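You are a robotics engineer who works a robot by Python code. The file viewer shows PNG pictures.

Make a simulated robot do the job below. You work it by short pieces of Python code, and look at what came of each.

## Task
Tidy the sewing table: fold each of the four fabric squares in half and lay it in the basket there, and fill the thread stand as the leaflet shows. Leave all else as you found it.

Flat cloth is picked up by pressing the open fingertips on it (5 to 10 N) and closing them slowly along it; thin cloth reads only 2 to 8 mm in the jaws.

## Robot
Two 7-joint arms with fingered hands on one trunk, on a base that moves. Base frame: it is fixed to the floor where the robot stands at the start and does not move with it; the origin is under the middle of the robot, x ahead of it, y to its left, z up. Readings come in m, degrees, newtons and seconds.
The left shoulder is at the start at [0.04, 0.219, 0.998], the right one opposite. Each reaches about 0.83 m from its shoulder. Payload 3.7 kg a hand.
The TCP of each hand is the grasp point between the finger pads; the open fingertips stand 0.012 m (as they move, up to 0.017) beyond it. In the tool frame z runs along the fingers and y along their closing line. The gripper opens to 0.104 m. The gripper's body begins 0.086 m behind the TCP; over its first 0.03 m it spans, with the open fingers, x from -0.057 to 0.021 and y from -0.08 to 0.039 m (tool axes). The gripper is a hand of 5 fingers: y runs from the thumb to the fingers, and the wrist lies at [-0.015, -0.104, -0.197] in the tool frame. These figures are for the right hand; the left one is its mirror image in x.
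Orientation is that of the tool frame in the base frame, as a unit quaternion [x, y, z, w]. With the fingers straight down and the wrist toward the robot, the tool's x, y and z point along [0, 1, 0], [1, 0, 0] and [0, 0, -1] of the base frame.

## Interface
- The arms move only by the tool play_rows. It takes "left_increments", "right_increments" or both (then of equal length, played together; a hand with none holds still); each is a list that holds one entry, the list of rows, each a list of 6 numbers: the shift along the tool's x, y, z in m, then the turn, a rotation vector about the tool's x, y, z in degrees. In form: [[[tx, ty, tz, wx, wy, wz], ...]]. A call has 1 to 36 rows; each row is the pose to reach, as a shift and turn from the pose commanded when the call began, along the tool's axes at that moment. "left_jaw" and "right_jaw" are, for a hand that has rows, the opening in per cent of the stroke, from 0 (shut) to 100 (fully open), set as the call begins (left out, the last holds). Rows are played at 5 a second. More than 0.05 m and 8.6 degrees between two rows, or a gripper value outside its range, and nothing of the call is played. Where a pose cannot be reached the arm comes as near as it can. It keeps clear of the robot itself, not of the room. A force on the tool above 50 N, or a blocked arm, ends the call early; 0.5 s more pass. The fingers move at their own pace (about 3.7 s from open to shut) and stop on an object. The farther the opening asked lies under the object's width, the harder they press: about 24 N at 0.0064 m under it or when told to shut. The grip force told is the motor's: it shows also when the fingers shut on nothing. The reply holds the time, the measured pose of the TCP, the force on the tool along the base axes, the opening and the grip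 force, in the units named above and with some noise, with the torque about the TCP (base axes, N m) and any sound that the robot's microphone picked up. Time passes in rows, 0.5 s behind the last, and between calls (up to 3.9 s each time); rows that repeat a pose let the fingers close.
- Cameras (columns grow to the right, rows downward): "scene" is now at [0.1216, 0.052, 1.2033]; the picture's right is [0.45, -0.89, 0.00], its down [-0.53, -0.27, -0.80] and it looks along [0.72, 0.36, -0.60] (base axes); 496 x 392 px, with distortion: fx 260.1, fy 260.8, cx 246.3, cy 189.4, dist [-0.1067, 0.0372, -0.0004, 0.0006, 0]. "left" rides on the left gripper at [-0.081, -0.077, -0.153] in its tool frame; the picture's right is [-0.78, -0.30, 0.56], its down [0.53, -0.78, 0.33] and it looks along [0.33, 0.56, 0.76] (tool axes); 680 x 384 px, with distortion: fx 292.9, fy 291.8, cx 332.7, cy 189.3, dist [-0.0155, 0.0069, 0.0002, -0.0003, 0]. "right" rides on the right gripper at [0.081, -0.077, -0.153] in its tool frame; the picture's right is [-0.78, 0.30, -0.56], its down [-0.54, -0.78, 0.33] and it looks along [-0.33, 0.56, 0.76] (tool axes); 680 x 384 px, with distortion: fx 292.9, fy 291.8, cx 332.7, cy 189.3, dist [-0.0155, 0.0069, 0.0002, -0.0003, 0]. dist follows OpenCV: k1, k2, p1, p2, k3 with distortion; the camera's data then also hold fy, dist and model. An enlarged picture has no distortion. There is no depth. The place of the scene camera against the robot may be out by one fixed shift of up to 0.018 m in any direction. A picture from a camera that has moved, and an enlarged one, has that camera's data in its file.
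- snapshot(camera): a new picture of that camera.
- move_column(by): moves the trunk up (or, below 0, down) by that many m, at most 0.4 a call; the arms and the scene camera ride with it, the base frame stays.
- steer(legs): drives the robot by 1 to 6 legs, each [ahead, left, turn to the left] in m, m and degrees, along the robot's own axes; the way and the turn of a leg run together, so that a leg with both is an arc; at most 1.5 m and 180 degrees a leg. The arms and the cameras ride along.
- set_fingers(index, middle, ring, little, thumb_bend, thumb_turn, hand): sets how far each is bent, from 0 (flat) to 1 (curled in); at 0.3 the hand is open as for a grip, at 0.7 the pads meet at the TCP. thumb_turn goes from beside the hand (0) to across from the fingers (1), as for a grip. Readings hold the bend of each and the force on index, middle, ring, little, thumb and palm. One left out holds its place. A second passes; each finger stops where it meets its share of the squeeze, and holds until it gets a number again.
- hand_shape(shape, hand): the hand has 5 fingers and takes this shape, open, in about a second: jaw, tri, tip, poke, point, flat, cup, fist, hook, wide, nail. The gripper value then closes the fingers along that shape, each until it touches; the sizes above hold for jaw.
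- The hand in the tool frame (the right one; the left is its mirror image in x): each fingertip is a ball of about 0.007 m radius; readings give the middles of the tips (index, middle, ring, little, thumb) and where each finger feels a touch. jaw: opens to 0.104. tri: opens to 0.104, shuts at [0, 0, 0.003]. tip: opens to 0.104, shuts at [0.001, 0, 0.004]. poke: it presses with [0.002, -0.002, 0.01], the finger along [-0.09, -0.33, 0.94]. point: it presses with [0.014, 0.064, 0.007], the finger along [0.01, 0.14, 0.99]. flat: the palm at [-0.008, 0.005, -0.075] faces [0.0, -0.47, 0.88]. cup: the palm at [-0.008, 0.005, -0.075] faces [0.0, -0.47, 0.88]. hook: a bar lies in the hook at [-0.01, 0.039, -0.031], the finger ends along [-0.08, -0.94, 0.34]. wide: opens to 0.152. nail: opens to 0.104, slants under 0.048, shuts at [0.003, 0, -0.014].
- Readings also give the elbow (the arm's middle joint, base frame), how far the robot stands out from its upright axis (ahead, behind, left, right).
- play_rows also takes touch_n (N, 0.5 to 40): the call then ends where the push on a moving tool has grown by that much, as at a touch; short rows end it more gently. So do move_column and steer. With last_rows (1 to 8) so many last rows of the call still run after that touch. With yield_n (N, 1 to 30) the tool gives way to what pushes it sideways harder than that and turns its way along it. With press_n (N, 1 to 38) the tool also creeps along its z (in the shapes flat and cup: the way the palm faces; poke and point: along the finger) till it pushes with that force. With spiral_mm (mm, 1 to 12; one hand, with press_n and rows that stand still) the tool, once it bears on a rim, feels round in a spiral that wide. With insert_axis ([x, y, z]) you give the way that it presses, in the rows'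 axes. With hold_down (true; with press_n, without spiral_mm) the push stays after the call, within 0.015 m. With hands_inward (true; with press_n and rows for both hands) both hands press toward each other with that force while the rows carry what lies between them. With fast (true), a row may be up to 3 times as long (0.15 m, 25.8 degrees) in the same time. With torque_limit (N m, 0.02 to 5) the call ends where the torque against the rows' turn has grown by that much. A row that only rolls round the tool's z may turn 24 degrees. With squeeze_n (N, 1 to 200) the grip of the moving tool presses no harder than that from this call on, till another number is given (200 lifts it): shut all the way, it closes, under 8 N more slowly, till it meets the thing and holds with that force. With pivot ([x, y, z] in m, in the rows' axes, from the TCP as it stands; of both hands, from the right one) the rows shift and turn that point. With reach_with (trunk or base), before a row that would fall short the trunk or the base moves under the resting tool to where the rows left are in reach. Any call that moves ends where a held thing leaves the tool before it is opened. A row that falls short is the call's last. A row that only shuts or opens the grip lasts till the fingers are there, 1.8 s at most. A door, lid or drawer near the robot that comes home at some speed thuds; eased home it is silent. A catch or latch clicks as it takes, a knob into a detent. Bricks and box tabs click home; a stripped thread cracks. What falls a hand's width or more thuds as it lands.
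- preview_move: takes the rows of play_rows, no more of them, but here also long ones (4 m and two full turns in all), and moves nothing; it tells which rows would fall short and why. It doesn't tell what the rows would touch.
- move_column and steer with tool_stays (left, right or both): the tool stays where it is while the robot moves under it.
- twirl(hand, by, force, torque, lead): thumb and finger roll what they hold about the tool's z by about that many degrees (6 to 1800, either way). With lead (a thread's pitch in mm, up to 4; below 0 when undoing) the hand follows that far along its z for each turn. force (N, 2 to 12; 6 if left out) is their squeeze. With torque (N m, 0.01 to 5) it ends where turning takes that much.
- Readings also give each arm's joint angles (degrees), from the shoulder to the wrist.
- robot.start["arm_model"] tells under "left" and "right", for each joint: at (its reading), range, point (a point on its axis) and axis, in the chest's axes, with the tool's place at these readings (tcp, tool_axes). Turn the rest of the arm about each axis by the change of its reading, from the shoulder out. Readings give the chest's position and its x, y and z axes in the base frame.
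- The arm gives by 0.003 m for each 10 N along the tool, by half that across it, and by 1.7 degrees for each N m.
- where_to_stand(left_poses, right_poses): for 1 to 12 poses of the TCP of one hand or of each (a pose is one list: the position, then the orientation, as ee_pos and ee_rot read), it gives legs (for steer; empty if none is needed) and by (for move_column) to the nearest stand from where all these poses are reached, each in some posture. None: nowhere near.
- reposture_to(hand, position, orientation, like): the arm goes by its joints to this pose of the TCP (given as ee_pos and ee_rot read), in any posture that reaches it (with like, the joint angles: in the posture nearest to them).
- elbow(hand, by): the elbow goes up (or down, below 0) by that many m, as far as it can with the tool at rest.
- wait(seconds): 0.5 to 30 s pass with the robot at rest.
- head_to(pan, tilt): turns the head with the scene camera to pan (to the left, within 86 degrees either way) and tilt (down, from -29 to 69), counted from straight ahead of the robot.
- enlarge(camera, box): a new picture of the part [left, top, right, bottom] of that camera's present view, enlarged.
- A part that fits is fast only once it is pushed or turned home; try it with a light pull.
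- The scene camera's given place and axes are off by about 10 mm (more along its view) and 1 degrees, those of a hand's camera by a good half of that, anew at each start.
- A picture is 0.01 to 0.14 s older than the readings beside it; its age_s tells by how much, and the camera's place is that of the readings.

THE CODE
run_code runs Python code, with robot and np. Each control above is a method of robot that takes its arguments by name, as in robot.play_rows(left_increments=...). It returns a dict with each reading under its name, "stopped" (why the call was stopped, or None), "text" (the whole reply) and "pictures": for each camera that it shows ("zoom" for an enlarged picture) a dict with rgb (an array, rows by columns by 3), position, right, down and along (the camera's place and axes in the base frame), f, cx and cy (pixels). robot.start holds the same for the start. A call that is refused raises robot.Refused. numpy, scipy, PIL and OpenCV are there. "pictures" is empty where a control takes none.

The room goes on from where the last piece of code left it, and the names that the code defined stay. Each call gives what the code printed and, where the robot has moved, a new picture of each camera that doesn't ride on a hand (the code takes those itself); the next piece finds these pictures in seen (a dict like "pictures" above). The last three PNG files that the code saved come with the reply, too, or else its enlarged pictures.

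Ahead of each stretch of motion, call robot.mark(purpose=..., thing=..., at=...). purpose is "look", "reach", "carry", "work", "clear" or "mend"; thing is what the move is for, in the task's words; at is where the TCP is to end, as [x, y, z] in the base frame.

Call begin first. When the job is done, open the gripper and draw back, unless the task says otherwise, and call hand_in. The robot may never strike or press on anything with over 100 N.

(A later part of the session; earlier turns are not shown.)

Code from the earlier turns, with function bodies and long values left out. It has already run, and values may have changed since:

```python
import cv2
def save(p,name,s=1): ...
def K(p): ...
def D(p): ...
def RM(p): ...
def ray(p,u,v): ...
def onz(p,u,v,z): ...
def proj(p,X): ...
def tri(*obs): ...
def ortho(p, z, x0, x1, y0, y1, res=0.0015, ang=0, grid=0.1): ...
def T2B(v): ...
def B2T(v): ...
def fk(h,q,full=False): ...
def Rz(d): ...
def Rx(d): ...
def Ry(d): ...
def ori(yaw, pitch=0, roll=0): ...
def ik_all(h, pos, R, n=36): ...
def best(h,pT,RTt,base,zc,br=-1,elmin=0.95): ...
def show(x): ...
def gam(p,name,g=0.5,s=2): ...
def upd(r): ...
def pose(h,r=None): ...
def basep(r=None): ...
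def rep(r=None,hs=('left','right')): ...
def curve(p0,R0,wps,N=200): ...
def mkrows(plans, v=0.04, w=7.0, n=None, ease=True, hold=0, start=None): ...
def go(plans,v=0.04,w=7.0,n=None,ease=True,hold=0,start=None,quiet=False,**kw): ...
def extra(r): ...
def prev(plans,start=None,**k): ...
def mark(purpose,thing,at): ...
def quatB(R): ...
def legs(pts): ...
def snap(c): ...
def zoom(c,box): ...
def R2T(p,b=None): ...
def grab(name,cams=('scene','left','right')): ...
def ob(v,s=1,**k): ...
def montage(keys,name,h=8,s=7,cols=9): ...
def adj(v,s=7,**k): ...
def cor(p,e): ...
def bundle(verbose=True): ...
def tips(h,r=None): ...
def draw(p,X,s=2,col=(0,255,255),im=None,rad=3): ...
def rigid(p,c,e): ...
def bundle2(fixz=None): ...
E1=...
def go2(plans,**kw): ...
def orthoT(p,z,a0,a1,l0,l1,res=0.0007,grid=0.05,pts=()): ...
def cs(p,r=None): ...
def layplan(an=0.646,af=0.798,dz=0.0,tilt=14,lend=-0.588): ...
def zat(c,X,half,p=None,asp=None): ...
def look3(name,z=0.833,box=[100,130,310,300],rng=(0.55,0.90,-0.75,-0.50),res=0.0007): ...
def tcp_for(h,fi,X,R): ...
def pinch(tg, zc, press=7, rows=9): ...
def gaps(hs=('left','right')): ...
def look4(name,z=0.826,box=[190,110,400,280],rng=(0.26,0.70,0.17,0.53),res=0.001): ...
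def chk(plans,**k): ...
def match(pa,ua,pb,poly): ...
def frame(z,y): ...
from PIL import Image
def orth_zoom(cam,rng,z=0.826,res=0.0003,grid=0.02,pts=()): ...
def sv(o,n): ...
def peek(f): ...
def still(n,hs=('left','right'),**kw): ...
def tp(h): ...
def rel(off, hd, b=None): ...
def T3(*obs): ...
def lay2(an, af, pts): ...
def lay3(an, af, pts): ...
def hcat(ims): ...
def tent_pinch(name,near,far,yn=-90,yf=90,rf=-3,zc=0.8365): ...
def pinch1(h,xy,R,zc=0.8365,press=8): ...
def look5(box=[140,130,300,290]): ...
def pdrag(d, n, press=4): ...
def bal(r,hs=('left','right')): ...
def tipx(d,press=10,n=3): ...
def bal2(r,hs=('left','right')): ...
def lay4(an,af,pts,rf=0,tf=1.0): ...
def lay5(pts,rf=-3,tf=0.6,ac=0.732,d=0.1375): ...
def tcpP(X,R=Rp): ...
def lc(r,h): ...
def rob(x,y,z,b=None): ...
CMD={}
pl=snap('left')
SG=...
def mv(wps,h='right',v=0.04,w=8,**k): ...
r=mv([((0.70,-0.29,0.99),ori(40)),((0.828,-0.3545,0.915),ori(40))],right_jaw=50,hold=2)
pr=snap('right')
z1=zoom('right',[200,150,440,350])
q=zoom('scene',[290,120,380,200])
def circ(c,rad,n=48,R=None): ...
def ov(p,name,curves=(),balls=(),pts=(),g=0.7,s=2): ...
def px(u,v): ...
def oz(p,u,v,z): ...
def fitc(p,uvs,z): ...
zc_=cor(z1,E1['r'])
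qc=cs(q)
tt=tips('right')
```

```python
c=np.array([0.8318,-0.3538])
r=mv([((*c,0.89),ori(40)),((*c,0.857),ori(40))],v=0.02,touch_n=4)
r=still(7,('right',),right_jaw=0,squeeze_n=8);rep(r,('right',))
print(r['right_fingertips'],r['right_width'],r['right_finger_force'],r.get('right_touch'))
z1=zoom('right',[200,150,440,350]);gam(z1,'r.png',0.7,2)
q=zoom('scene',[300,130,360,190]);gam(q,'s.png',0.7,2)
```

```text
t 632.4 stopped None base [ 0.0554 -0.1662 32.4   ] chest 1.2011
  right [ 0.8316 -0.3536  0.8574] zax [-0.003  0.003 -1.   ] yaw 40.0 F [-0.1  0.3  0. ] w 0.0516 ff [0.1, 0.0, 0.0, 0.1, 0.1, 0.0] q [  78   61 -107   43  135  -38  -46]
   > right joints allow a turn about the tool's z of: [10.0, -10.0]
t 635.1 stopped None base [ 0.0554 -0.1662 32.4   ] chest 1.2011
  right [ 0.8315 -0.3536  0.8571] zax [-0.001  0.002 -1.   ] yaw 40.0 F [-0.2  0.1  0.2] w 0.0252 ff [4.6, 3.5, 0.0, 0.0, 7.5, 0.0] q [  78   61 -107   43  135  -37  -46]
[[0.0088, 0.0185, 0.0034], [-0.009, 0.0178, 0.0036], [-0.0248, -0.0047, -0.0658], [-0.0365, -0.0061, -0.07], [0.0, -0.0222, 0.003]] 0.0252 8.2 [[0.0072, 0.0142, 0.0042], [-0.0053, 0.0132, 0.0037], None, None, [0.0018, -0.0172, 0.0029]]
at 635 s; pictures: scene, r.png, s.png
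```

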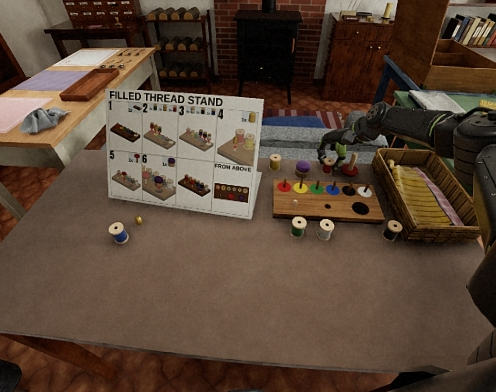

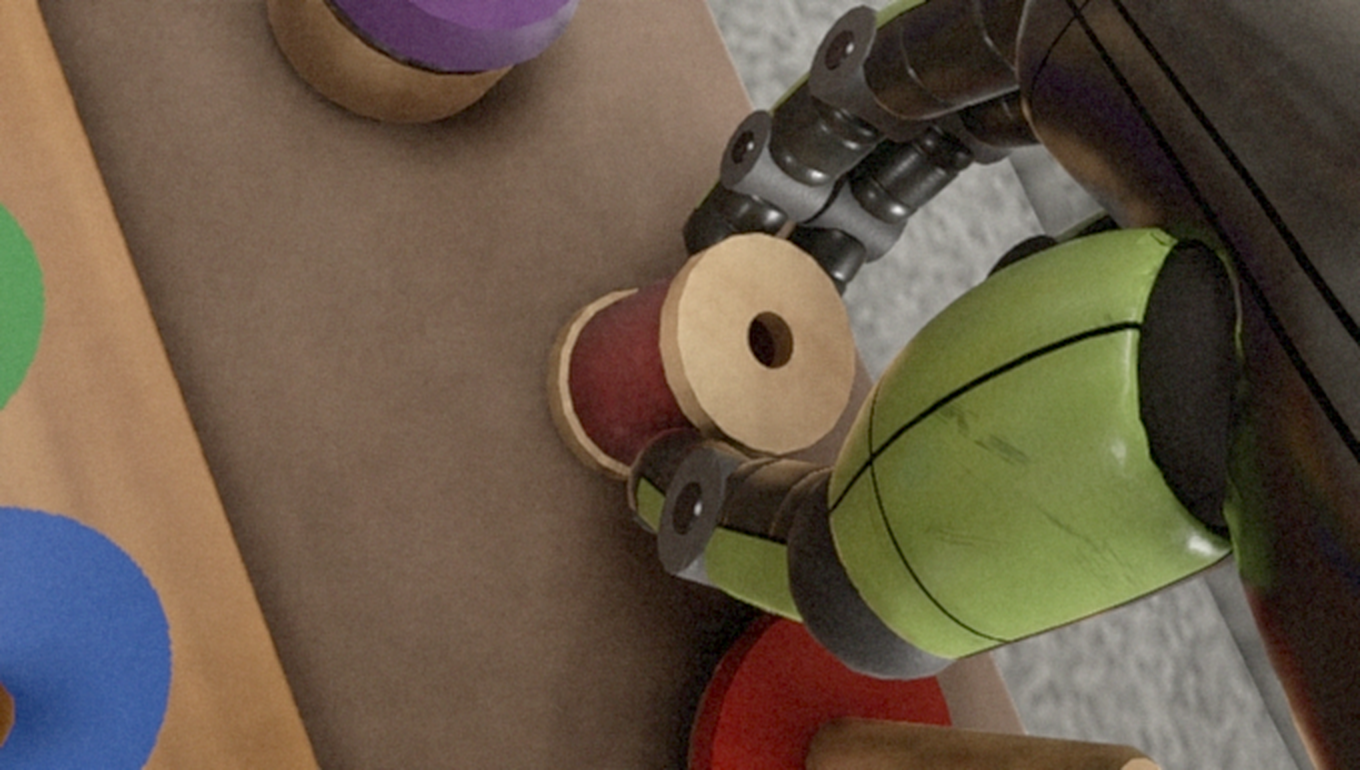

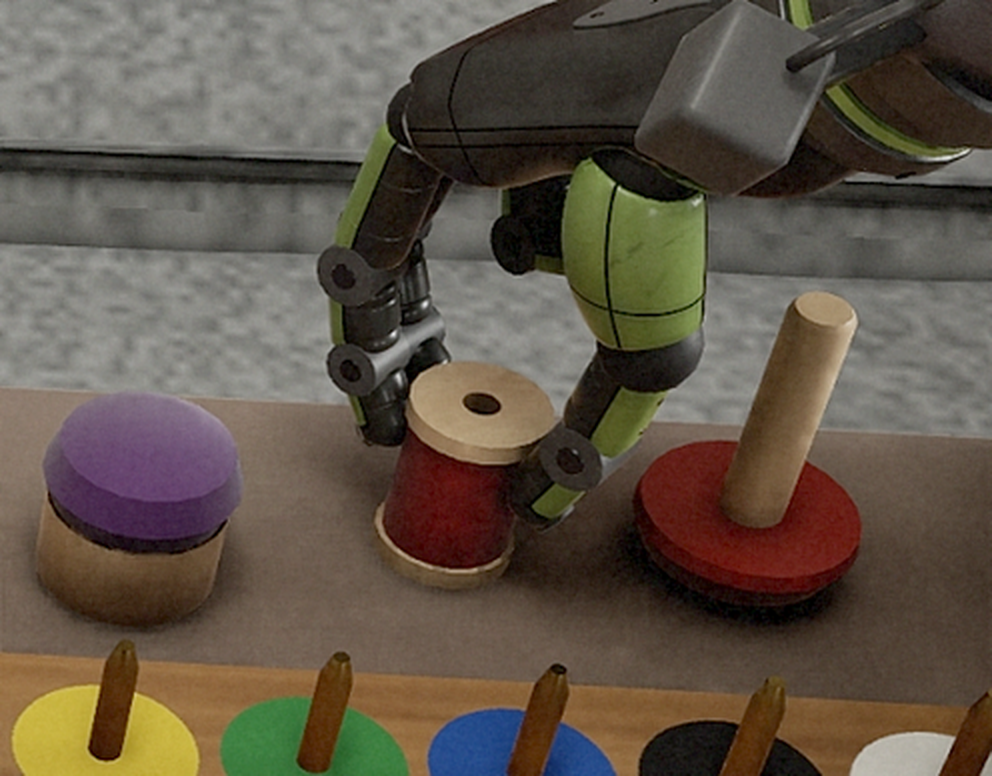

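```python
zc_=cor(z1,E1['r'])
def toT(p_,r=None,h='right'):
    p,R=pose(h,r);return (R.T@(np.array(p_)-p)).round(4)
top=fitc(zc_,[(755,233),(678,300),(700,400),(785,453),(855,360),(820,265)],0.865);bot=fitc(zc_,[(547,385),(560,335),(590,303),(556,425),(580,458),(615,476)],0.8245)
print(top,bot,oz(zc_,771,339,0.865));print(toT([*top[0],0.865]),toT([*bot[0],0.8245]))
mark('carry','red spool',[0.722,-0.213,0.879])
r=mv([((*c,0.90),ori(40)),((0.80,-0.315,0.942),ori(35)),((0.724,-0.213,0.945),ori(20))],v=0.035,hold=3)
print(r['right_fingertips'],r['right_finger forces'],r.get('right_touch'))
z1=zoom('right',[200,150,440,350]);gam(z1,'r.png',0.7,2)
q=zoom('scene',[255,140,320,205]);gam(q,'s.png',0.7,2)
```

```text
(array([ 0.8314, -0.3534]), np.float64(0.0174), np.float64(0.0003)) (array([ 0.8284, -0.3528]), np.float64(0.0166), np.float64(0.0002)) [ 0.8315 -0.3535  0.865 ]
[ 0.0002  0.0001 -0.0079] [ 0.0025 -0.0018  0.0326]
t 637.6 stopped None base [ 0.0554 -0.1663 32.4   ] chest 1.2018
  right [ 0.7236 -0.2125  0.9455] zax [-0.004 -0.002 -1.   ] yaw 20.1 F [-0.5 -0.   0.1] w 0.0252 ff [4.5, 3.4, 0.0, 0.0, 7.3, 0.0] q [ 106   67 -122   97   62  -48   57]
   > right joints allow a turn about the tool's z of: [150.0, -120.0]
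[[0.0088, 0.0185, 0.0034], [-0.009, 0.0178, 0.0036], [-0.0245, -0.0042, -0.066], [-0.0365, -0.0061, -0.07], [0.0, -0.0222, 0.003]] [4.5, 3.4, 0.0, 0.0, 7.3, 0.0] [[0.0065, 0.014, 0.0039], [-0.0063, 0.013, 0.0038], None, None, [0.0024, -0.0169, 0.003]]
at 638 s; pictures: scene, r.png, s.png
```

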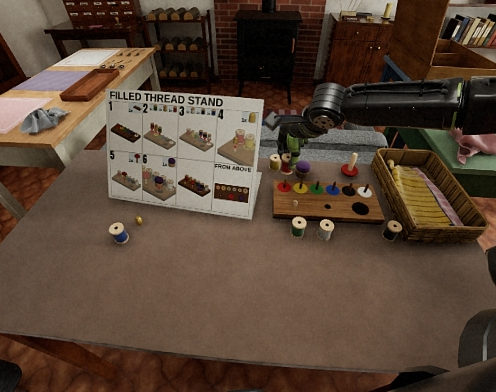

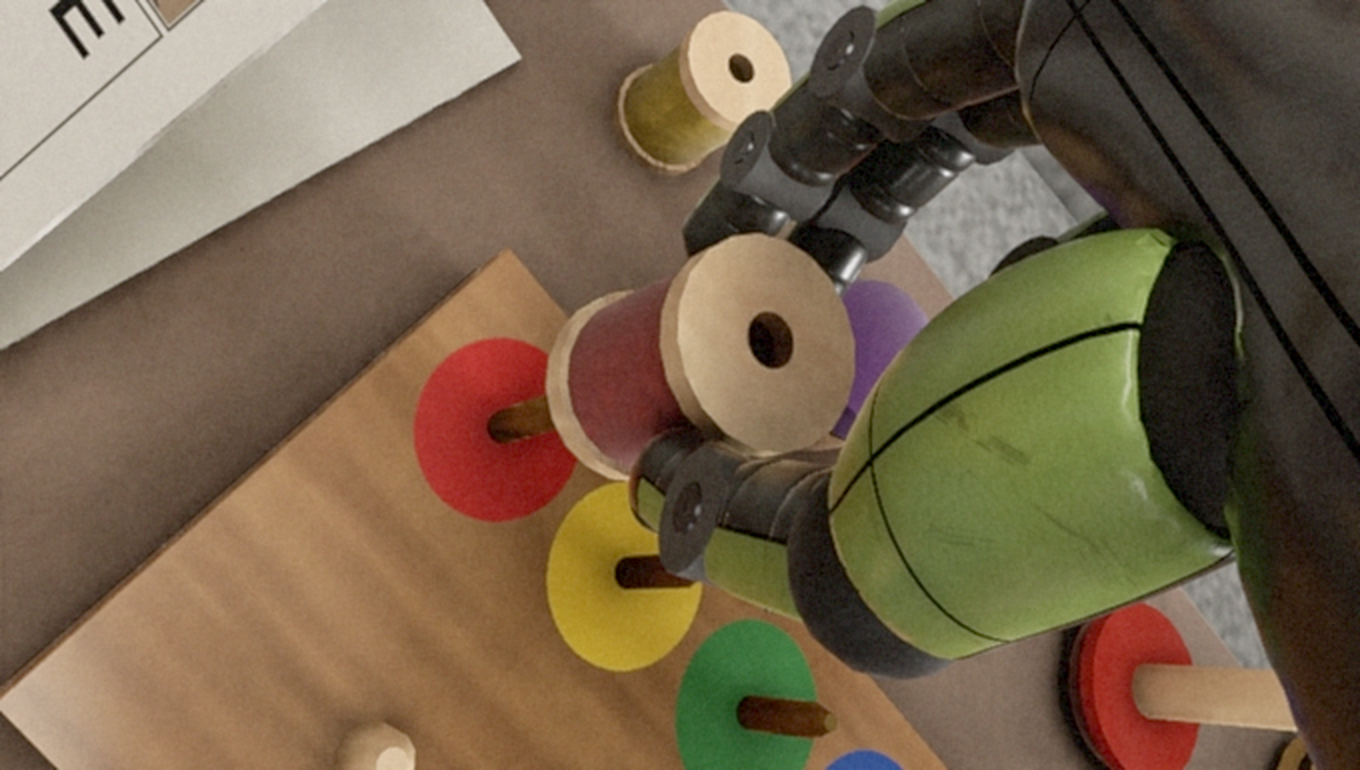

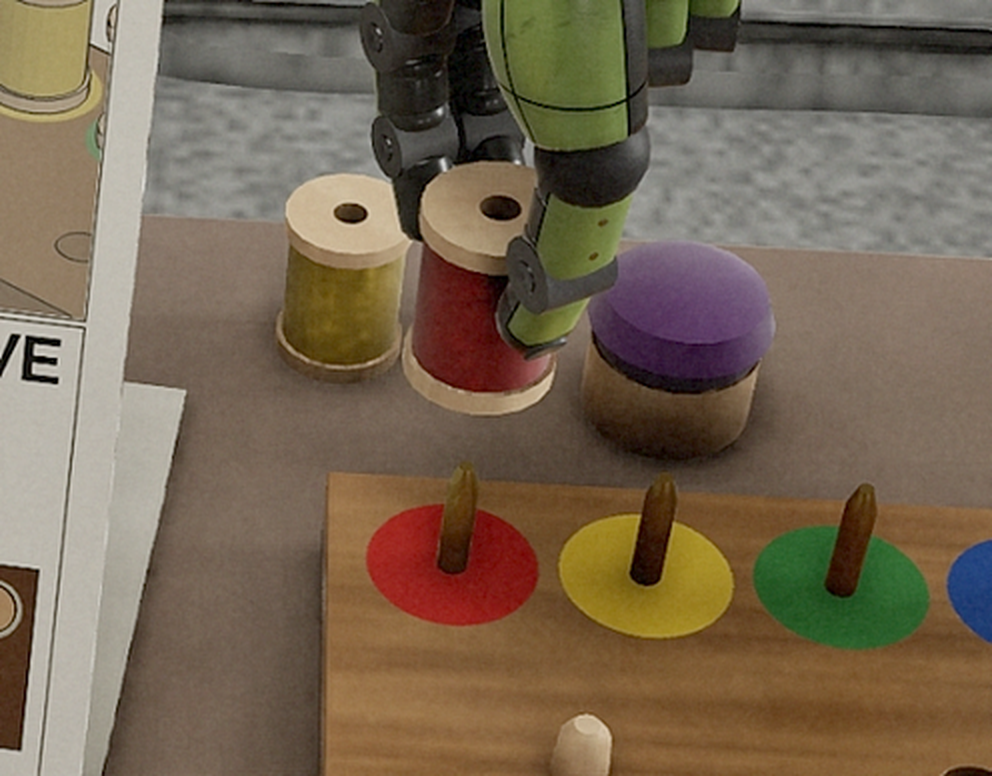

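```python
from scipy.optimize import least_squares
from scipy.ndimage import map_coordinates,gaussian_filter
def edges(p,C,arc=None,wid=4.0,thr=6):
    # C: base-frame points along a closed curve; returns subpixel edge points near its projection
    im=p.get('_sm')
    if im is None: im=p['_sm']=gaussian_filter(255*(p['rgb']/255.)**0.7,(1,1,0))
    uv=proj(p,C);t=np.gradient(uv,axis=0);t/=np.linalg.norm(t,axis=1)[:,None];nrm=np.c_[t[:,1],-t[:,0]]
    s=np.arange(-wid-1,wid+1.01,0.25);out=[]
    for i in range(len(uv)-1):
        if arc is not None and not arc[i]: continue
        P=uv[i]+s[:,None]*nrm[i]
        if P.min()<1 or P[:,0].max()>im.shape[1]-2 or P[:,1].max()>im.shape[0]-2: continue
        pr_=np.stack([map_coordinates(im[...,k],[P[:,1],P[:,0]],order=3,prefilter=False) for k in range(3)],1)
        g=np.linalg.norm(np.gradient(pr_,0.25,axis=0),axis=1);j=np.argmax(g[4:-4])+4
        if g[j]>thr and 4<j<len(s)-5: out.append(P[j])
    return np.array(out)
def onplane(p,uv,z): return np.array([B2T(onz(p,u,v,z)) for u,v in uv])
def refit(p,c,rad,z,arc=None,wid=5,fixr=False,n=72):
    c=np.array(c[:2],float);r_=rad
    for w_ in(wid,3,2):
        C=circ([*c,z],r_,n+1);a=None
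        if arc is not None:
            ang=np.linspace(0,360,n+1);a=((ang-arc[0])%360)<=((arc[1]-arc[0])%360)
        uv=edges(p,C,a,w_);P=onplane(p,uv,z)[:,:2]
        f=lambda x:np.r_[(np.linalg.norm(P-x[:2],axis=1)-x[2])*1e3,(x[2]-rad)*(1e5 if fixr else 1)]
        s=least_squares(f,[*c,r_],loss='cauchy',f_scale=0.12);c=s.x[:2];r_=s.x[2]
    return c,r_,uv[np.abs(s.fun[:-1])<0.3]
zc_=cor(z1,E1['r']);qc=cs(q);p_,R_t=pose('right');print(p_)
zs=0.846
res={}
for nm,(u,v),(us,vs) in [('red',(497,428),(452,563)),('yellow',(624,575),(646,574)),('green',(748,712),(841,586))]:
    a=refit(zc_,oz(zc_,u,v,zs),0.020,zs,wid=8);b_=refit(qc,oz(qc,us,vs,zs),0.020,zs,wid=8);res[nm]=(a,b_)
    print(nm,'hand',a[0].round(4),round(a[1],5),len(a[2]),'scene',b_[0].round(4),round(b_[1],5),len(b_[2]))
zt=p_[2]+0.008;zb=zt-0.040
a=refit(zc_,oz(zc_,771,339,zt),0.0174,zt);print('top',a[0].round(4),a[1],len(a[2]));top_h=a
bh=refit(zc_,a[0]+np.array([-0.002,0.001]),0.0174,zb,arc=(80,225),fixr=True);print('bot',bh[0].round(4),bh[1],len(bh[2]))
ts=refit(qc,oz(qc,500,208,zt),0.0174,zt,arc=(0,200),wid=8);print('scene top',ts[0].round(4),ts[1],len(ts[2]),oz(qc,500,208,zt))
bs=refit(qc,oz(qc,479,362,zb),0.0174,zb,arc=(100,250),wid=8,fixr=True);print('scene bot',bs[0].round(4),bs[1],len(bs[2]))
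ov(zc_,'r.png',curves=[circ([*v[0][0],zs],v[0][1]) for v in res.values()]+[circ([*top_h[0],zt],top_h[1]),circ([*bh[0],zb],bh[1])])
ov(qc,'s.png',curves=[circ([*v[1][0],zs],v[1][1]) for v in res.values()]+[circ([*ts[0],zt],ts[1]),circ([*bs[0],zb],bs[1])])
```

```text
[ 0.7236 -0.2125  0.9455]
red hand [ 0.7242 -0.2117] 0.02075 53 scene [ 0.7192 -0.2132] 0.02054 68
yellow hand [ 0.7236 -0.2582] 0.02087 51 scene [ 0.7187 -0.2592] 0.02067 68
green hand [ 0.7234 -0.3048] 0.02083 42 scene [ 0.7182 -0.3051] 0.02053 64
top [ 0.7237 -0.2119] 0.017293129421391037 65
bot [ 0.7212 -0.2107] 0.017399973451050047 26
scene top [ 0.7188 -0.2118] 0.01634170172795746 34 [ 0.7185 -0.2124  0.9535]
scene bot [ 0.7143 -0.2118] 0.017399970707596156 28
at 638 s; pictures: r.png, s.png
```

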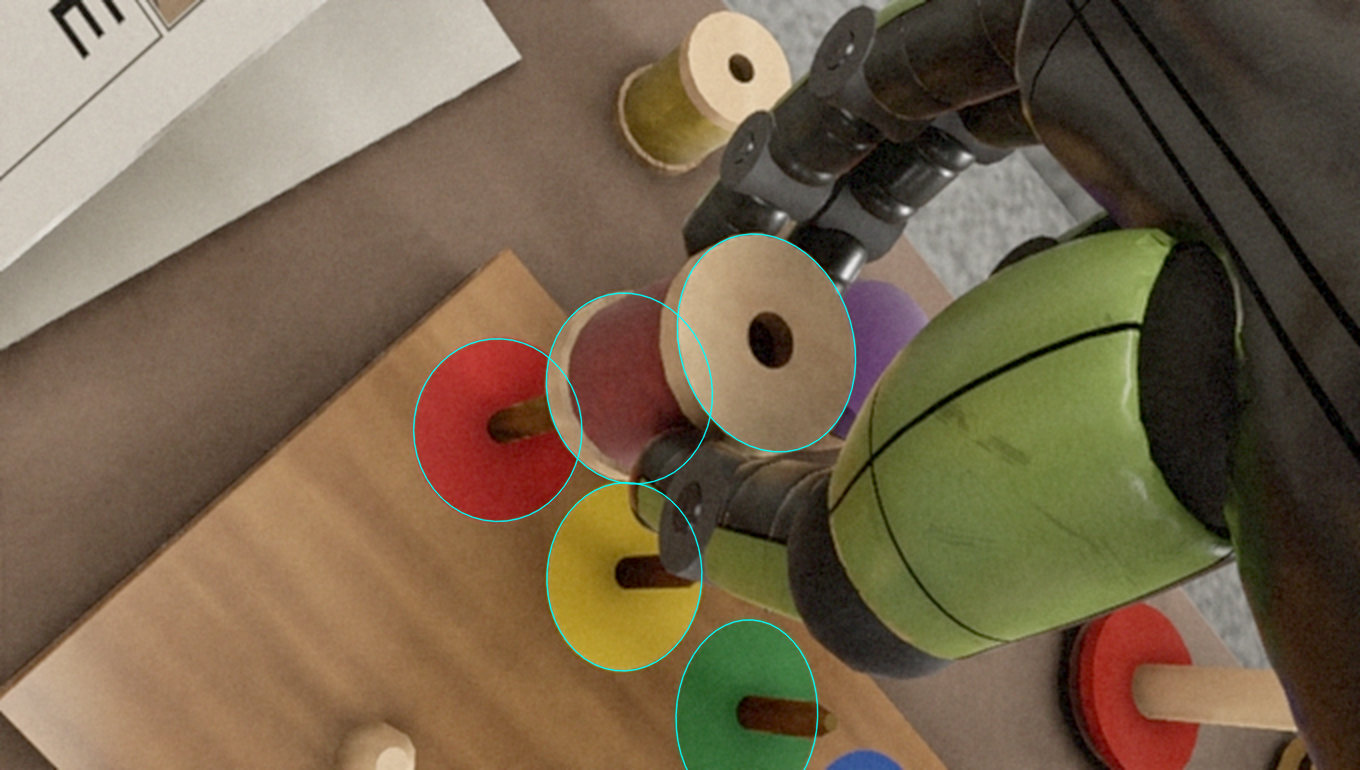

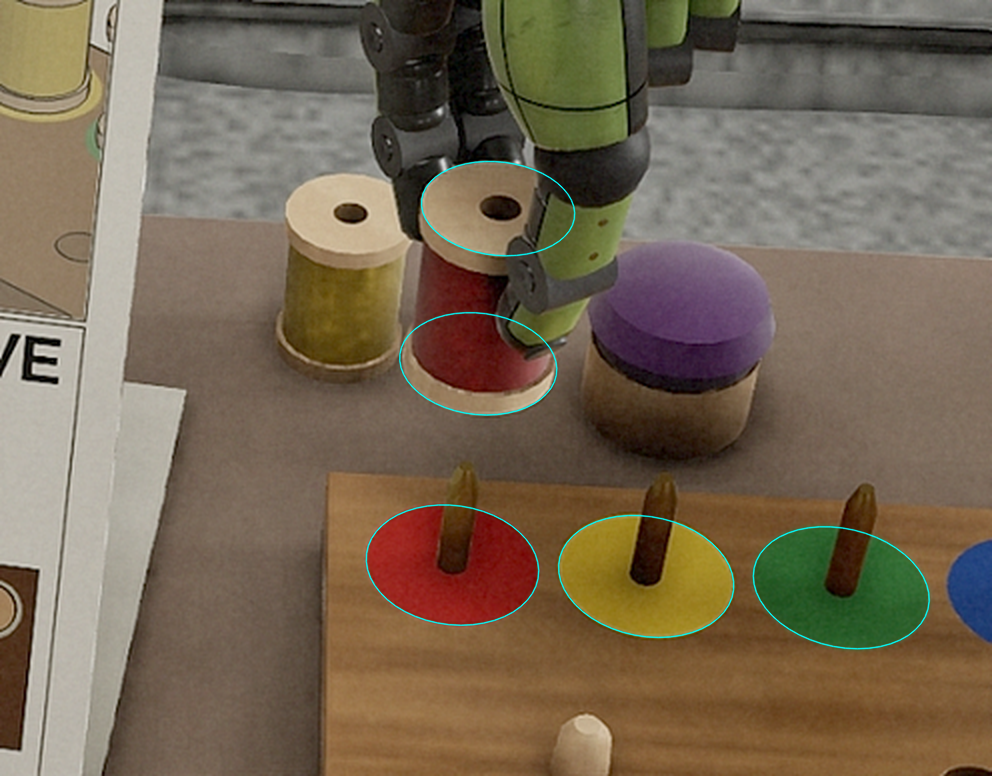

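```python
t_=np.array([0.725,-0.213]);Rp_=ori(20,1.2)
r=mv([((*t_,0.922),Rp_)],v=0.015,quiet=True)
r=mv([((*t_,0.876),Rp_)],v=0.003,ease=False,touch_n=3)
print(r['right_fingertips'],r['right_finger forces'],r.get('right_touch'))
z1=zoom('right',[200,150,440,350]);gam(z1,'r.png',0.7,2)
q=zoom('scene',[255,140,320,205]);gam(q,'s.png',0.7,2)
```

```text
t 642.7 stopped stopped in row 16 (right hand): the force on the tool changed by as much as was asked; the commanded pose now lies on the row's line, as far along as the tool got base [ 0.0554 -0.1662 32.4   ] chest 1.2016
  right [ 0.7245 -0.2125  0.881 ] zax [ 0.018  0.008 -1.   ] yaw 20.1 F [-0.3  0.  -0.2] w 0.0264 ff [4.3, 3.5, 0.0, 0.1, 7.1, 0.0] q [  95   65 -120   94   51  -40   66]
   > right joints allow a turn about the tool's z of: [140.0, -20.0]
   > stopped in row 16 (right hand): the force on the tool changed by as much as was asked; the commanded pose now lies on the row's line, as far along as the tool got
[[0.0088, 0.0185, 0.0034], [-0.009, 0.0178, 0.0036], [-0.0245, -0.0042, -0.066], [-0.0365, -0.0061, -0.07], [0.0007, -0.0226, 0.0033]] [4.3, 3.5, 0.0, 0.1, 7.1, 0.0] [[0.0066, 0.0142, 0.0034], [-0.0064, 0.0134, 0.003], None, None, [0.002, -0.017, 0.0037]]
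at 643 s; pictures: scene, r.png, s.png
```

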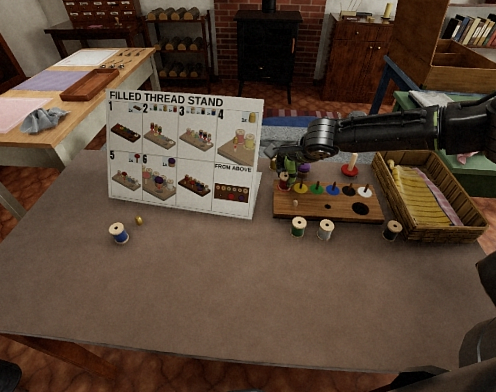

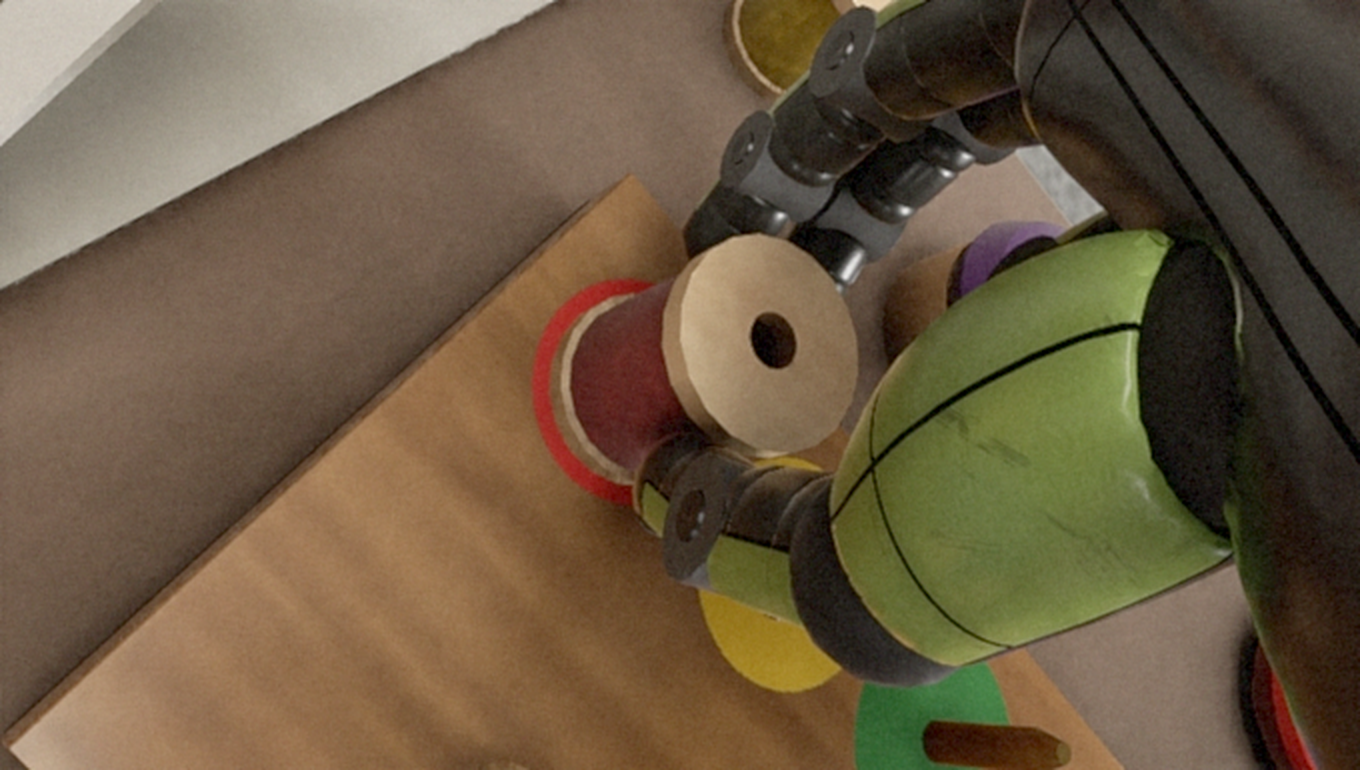

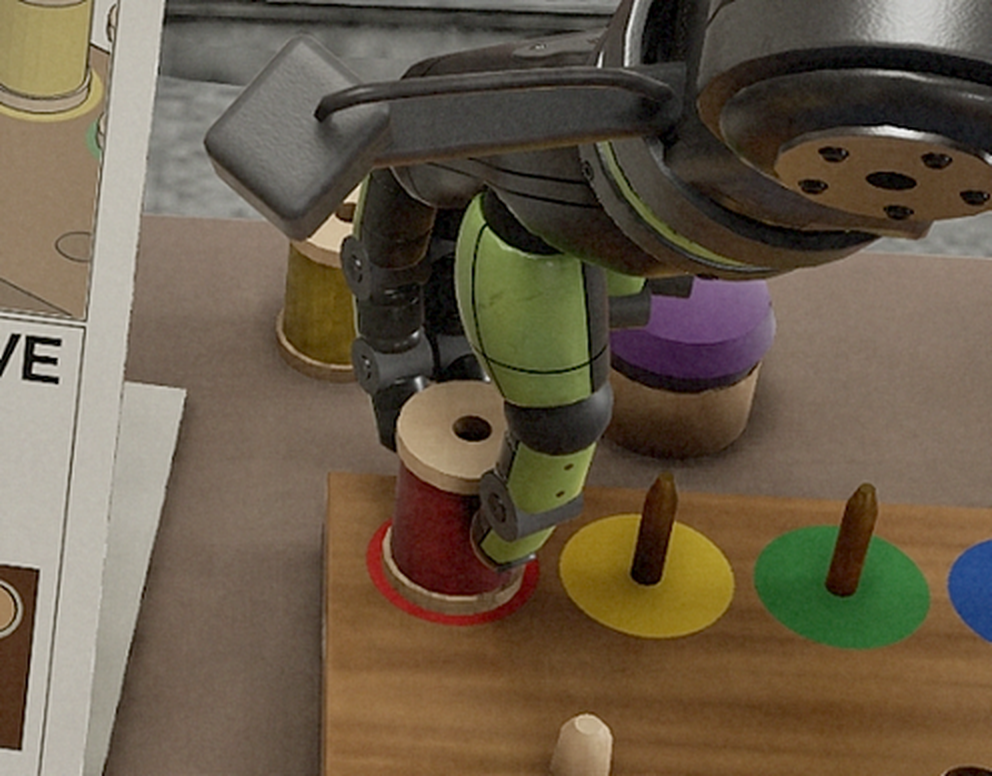

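```python
r=still(5,('right',),press_n=6);rep(r,('right',));print([l for l in r['text'].split('\n') if 'sound' in l or 'click' in l or 'heard' in l])
mark('clear','red spool',[0.725,-0.213,0.93])
r=still(3,('right',),right_jaw=46);rep(r,('right',))
mark('reach','yellow spool',[0.835,-0.188,0.858])
yc=oz(cor(z1,E1['r']),0,0,0.865)
r=mv([((*t_,0.915),ori(20)),((0.775,-0.212,0.938),ori(45)),((0.834,-0.189,0.915),ori(60))],v=0.025,w=7,right_jaw=50,hold=3)
z1=zoom('right',[200,150,440,350]);gam(z1,'r.png',0.7,2)
q=zoom('scene',[245,115,335,205]);gam(q,'s.png',0.7,2)
```

```text
t 643.9 stopped None base [ 0.0554 -0.1662 32.4   ] chest 1.2018
  right [ 0.7245 -0.2124  0.8798] zax [ 0.021  0.012 -1.   ] yaw 20.1 F [-0.6 -0.6  5.2] w 0.0252 ff [4.1, 3.3, 0.1, 0.0, 7.8, 0.1] q [  94   65 -120   94   51  -40   66]
[]
t 646.5 stopped None base [ 0.0554 -0.1662 32.4   ] chest 1.2017
  right [ 0.7257 -0.2117  0.8803] zax [ 0.018  0.008 -1.   ] yaw 20.1 F [-0.4  0.3  0.1] w 0.0472 ff [0.1, 0.1, 0.1, 0.0, 0.0, 0.1] q [  94   65 -120   94   52  -40   66]
t 649.2 stopped None base [ 0.0554 -0.1663 32.4   ] chest 1.2018
  right [ 0.8332 -0.1898  0.9104] zax [-0.003 -0.    -1.   ] yaw 59.6 F [-0.6  0.3  0.2] w 0.0504 ff [0.0, 0.0, 0.0, 0.0, 0.1, 0.1] q [ 82  44 -96  34 124 -52 -50]
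   > right joints allow a turn about the tool's z of: [120.0, 0.0]
at 649 s; pictures: scene, r.png, s.png
```

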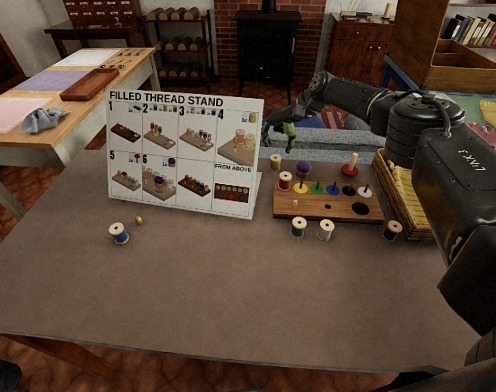

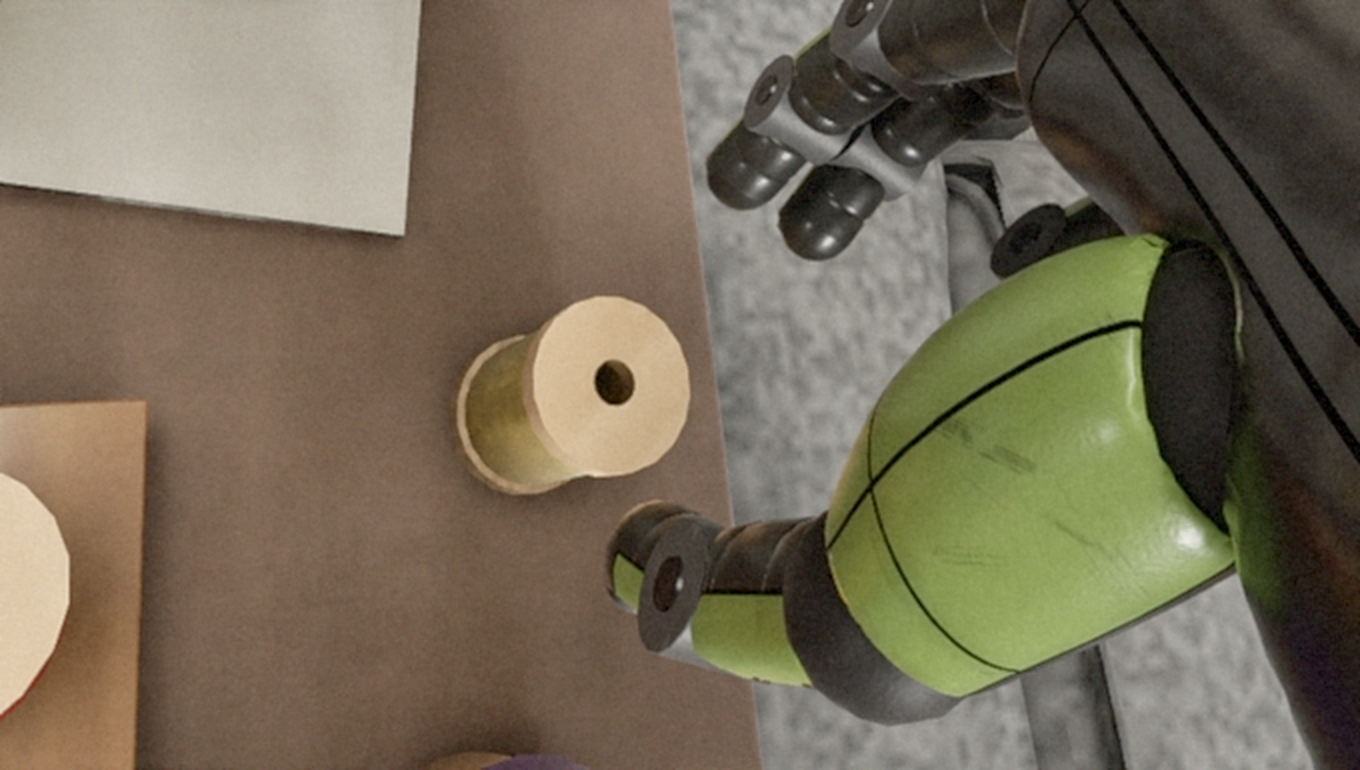

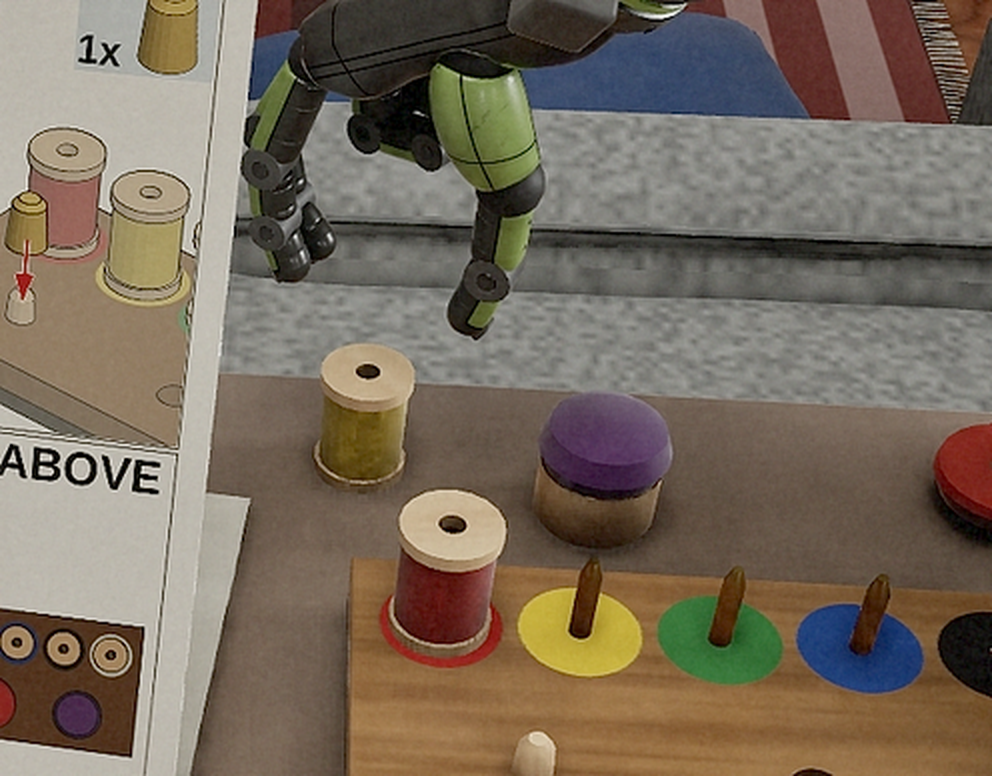

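```python
print(r['text'][-900:])
zc_=cor(z1,E1['r'])
a=refit(zc_,oz(zc_,614,382,0.865),0.0174,0.865);print(a[0],a[1],len(a[2]))
bh=refit(zc_,a[0],0.0174,0.823,arc=(110,250),fixr=True);print(bh[0],len(bh[2]))
print(pose('right')[0],CMD)
P={'right':[(np.array([*a[0],0.857]),ori(60))]}
print(robot.preview_move(**mkrows(P,v=0.02))['text'])
```

```text
, 0.981, -0.001, -0.001]
right_wrist_force: [-0.6, -0.3, 0.2]
right_mean force: [-0.44, -0.36, 0.1]
right_moment: [0.02, -0.09, -0.06]
right_width: 0.0504
right_finger_force: 0.0
right_shape: tri
right_bend: [0.5, 0.5, 0.95, 0.96, 0.51, 1.0]
right_finger forces: [0.0, 0.0, 0.0, 0.0, 0.1, 0.1]
right_fingertips: [[0.009, 0.0335, 0.0047], [-0.0098, 0.0328, 0.0036], [-0.0251, -0.0072, -0.0557], [-0.037, -0.0074, -0.063], [0.0001, -0.0328, 0.0032]]
right_joint angles: [81.6, 44.1, -95.6, 33.7, 124.5, -51.6, -50.3]
right_elbow: [0.614, 0.1821, 1.1651]
right joints allow a turn about the tool's z of: [120.0, 0.0]
trunk travel left (down, up): [-0.439, 0.032]
robot x, y, heading: [0.1656, -0.0573, 84.9]
stands out: [0.71, 0.32, 0.58, 0.56]
chest position: [0.1657, -0.0561, 1.2018]
chest axes: [[0.0881, 0.9961, -0.0013], [-0.9961, 0.0881, 0.0], [0.0001, 0.0013, 1.0]]
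head pan, tilt: [-28.0, 45.0]
[ 0.8342 -0.1874] 0.01726563618996283 64
[ 0.8354 -0.1871] 27
[ 0.8332 -0.1898  0.9104] {'right': None}
every row is in reach
right fingertips at the last pose, as now bent (base frame): [[0.635, 0.574, 0.853], [0.652, 0.581, 0.853], [0.682, 0.551, 0.913], [0.694, 0.554, 0.919], [0.669, 0.517, 0.854]]
at 649 s; pictures: scene
```

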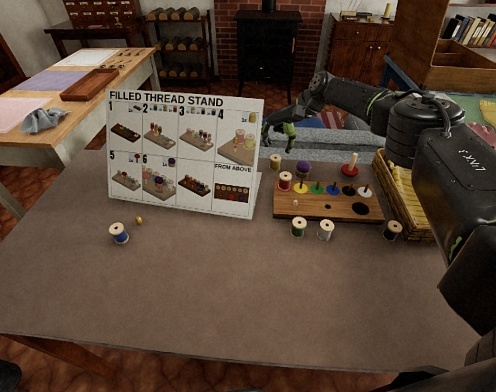

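```python
c=np.array([0.8347,-0.1873])
r=mv([((*c,0.89),ori(60)),((*c,0.857),ori(60))],v=0.02,touch_n=4)
ok=np.linalg.norm(pose('right')[0]-np.array([*c,0.857]))<0.003
if ok:
    r=still(7,('right',),right_jaw=0,squeeze_n=8);rep(r,('right',))
    print(r['right_fingertips'],r['right_width'],r['right_finger_force'],r.get('right_touch'))
z1=zoom('right',[200,150,440,350]);gam(z1,'r.png',0.7,2)
```

```text
t 651.8 stopped None base [ 0.0554 -0.1662 32.4   ] chest 1.2018
  right [ 0.835  -0.1867  0.8568] zax [ 0.003  0.    -1.   ] yaw 60.1 F [-0.4 -0.2 -0.2] w 0.0504 ff [0.0, 0.0, 0.0, 0.1, 0.1, 0.0] q [ 74  37 -90  20 127 -52 -60]
   > right joints allow a turn about the tool's z of: [20.0, 0.0]
t 654.6 stopped None base [ 0.0554 -0.1662 32.4   ] chest 1.2018
  right [ 0.835  -0.1868  0.8569] zax [ 0.003 -0.003 -1.   ] yaw 60.1 F [-0.3 -0.1 -0.2] w 0.0228 ff [4.7, 3.6, 0.0, 0.0, 8.2, 0.0] q [ 74  37 -90  20 127 -52 -60]
[[0.0087, 0.0177, 0.004], [-0.009, 0.0159, 0.0042], [-0.0251, -0.004, -0.0661], [-0.0369, -0.0061, -0.0694], [-0.0012, -0.0209, 0.0027]] 0.0228 8.2 [[0.0092, 0.0135, 0.0044], [-0.0067, 0.0116, 0.0042], None, None, [0.0001, -0.0168, 0.0024]]
at 655 s; pictures: scene, r.png
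```

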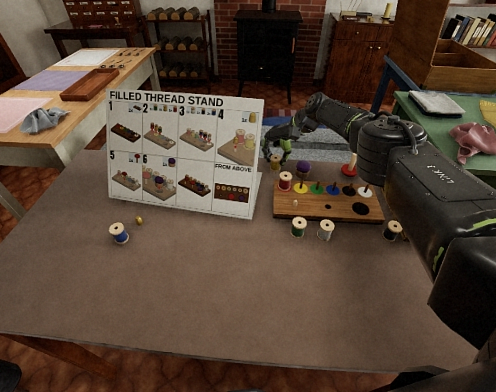

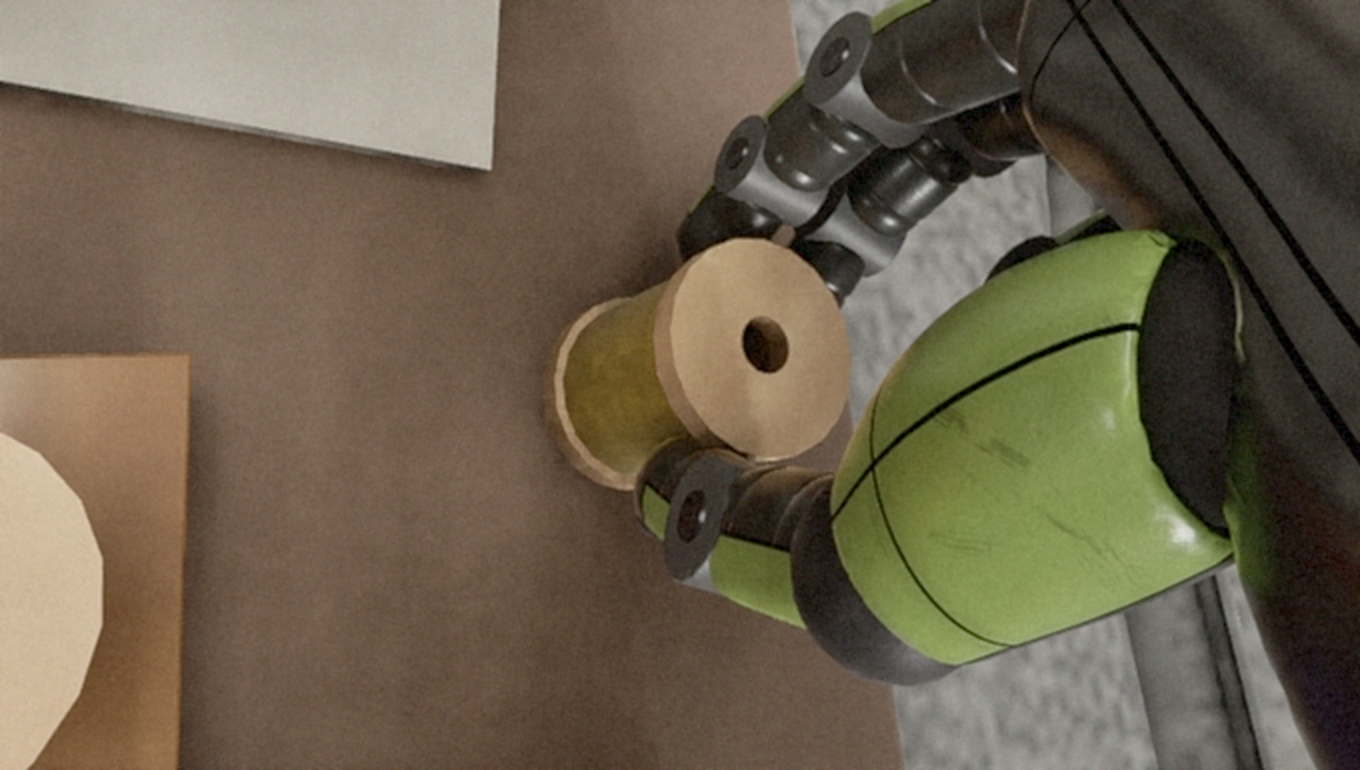

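```python
PIN={n:np.array([0.7243-0.0004*i,-0.2118-0.0462*i]) for i,n in enumerate(['red','yellow','green','blue','black','white'])}
def meas(name,yaw=20,show=True):
    z1=zoom('right',[200,150,440,350]);zc_=cor(z1,E1['r']);p_,R_t=pose('right')
    zt=p_[2]+0.008;zb=p_[2]-0.035
    T=refit(zc_,p_[:2],0.0173,zt,wid=8);B=refit(zc_,T[0],0.0173,zb,arc=(65+yaw,205+yaw),fixr=True,wid=4)
    C=refit(zc_,PIN[name],0.0208,0.846,wid=10,arc=(40+yaw,260+yaw))
    print('TCP',p_,'top',T[0].round(4),round(T[1],4),len(T[2]),'bot',B[0].round(4),len(B[2]),'ring',C[0].round(4),round(C[1],4),len(C[2]))
    ov(zc_,'r.png',curves=[circ([*T[0],zt],T[1]),circ([*B[0],zb],B[1]),circ([*C[0],0.846],C[1])])
    return T[0],B[0],C[0]
mark('carry','yellow spool',[*PIN['yellow'],0.88])
r=mv([((*c,0.90),ori(60)),((0.795,-0.222,0.942),ori(45)),((*PIN['yellow'],0.945),ori(20))],v=0.03,w=7,hold=3)
T_,B_,C_=meas('yellow')
q=zoom('scene',[270,140,335,205]);gam(q,'s.png',0.7,2)
```

```text
t 657.3 stopped None base [ 0.0554 -0.1662 32.4   ] chest 1.2014
  right [ 0.7241 -0.2582  0.9458] zax [ 0.001  0.003 -1.   ] yaw 20.1 F [-0.2  0.1  0. ] w 0.0228 ff [4.8, 3.5, 0.1, 0.0, 8.2, 0.1] q [ 106   74 -121   99   64  -46   50]
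   > right joints allow a turn about the tool's z of: [160.0, -120.0]
TCP [ 0.7241 -0.2582  0.9458] top [ 0.7226 -0.2576] 0.0173 46 bot [ 0.7215 -0.2576] 29 ring [ 0.724  -0.2581] 0.0208 44
at 657 s; pictures: scene, r.png, s.png
```

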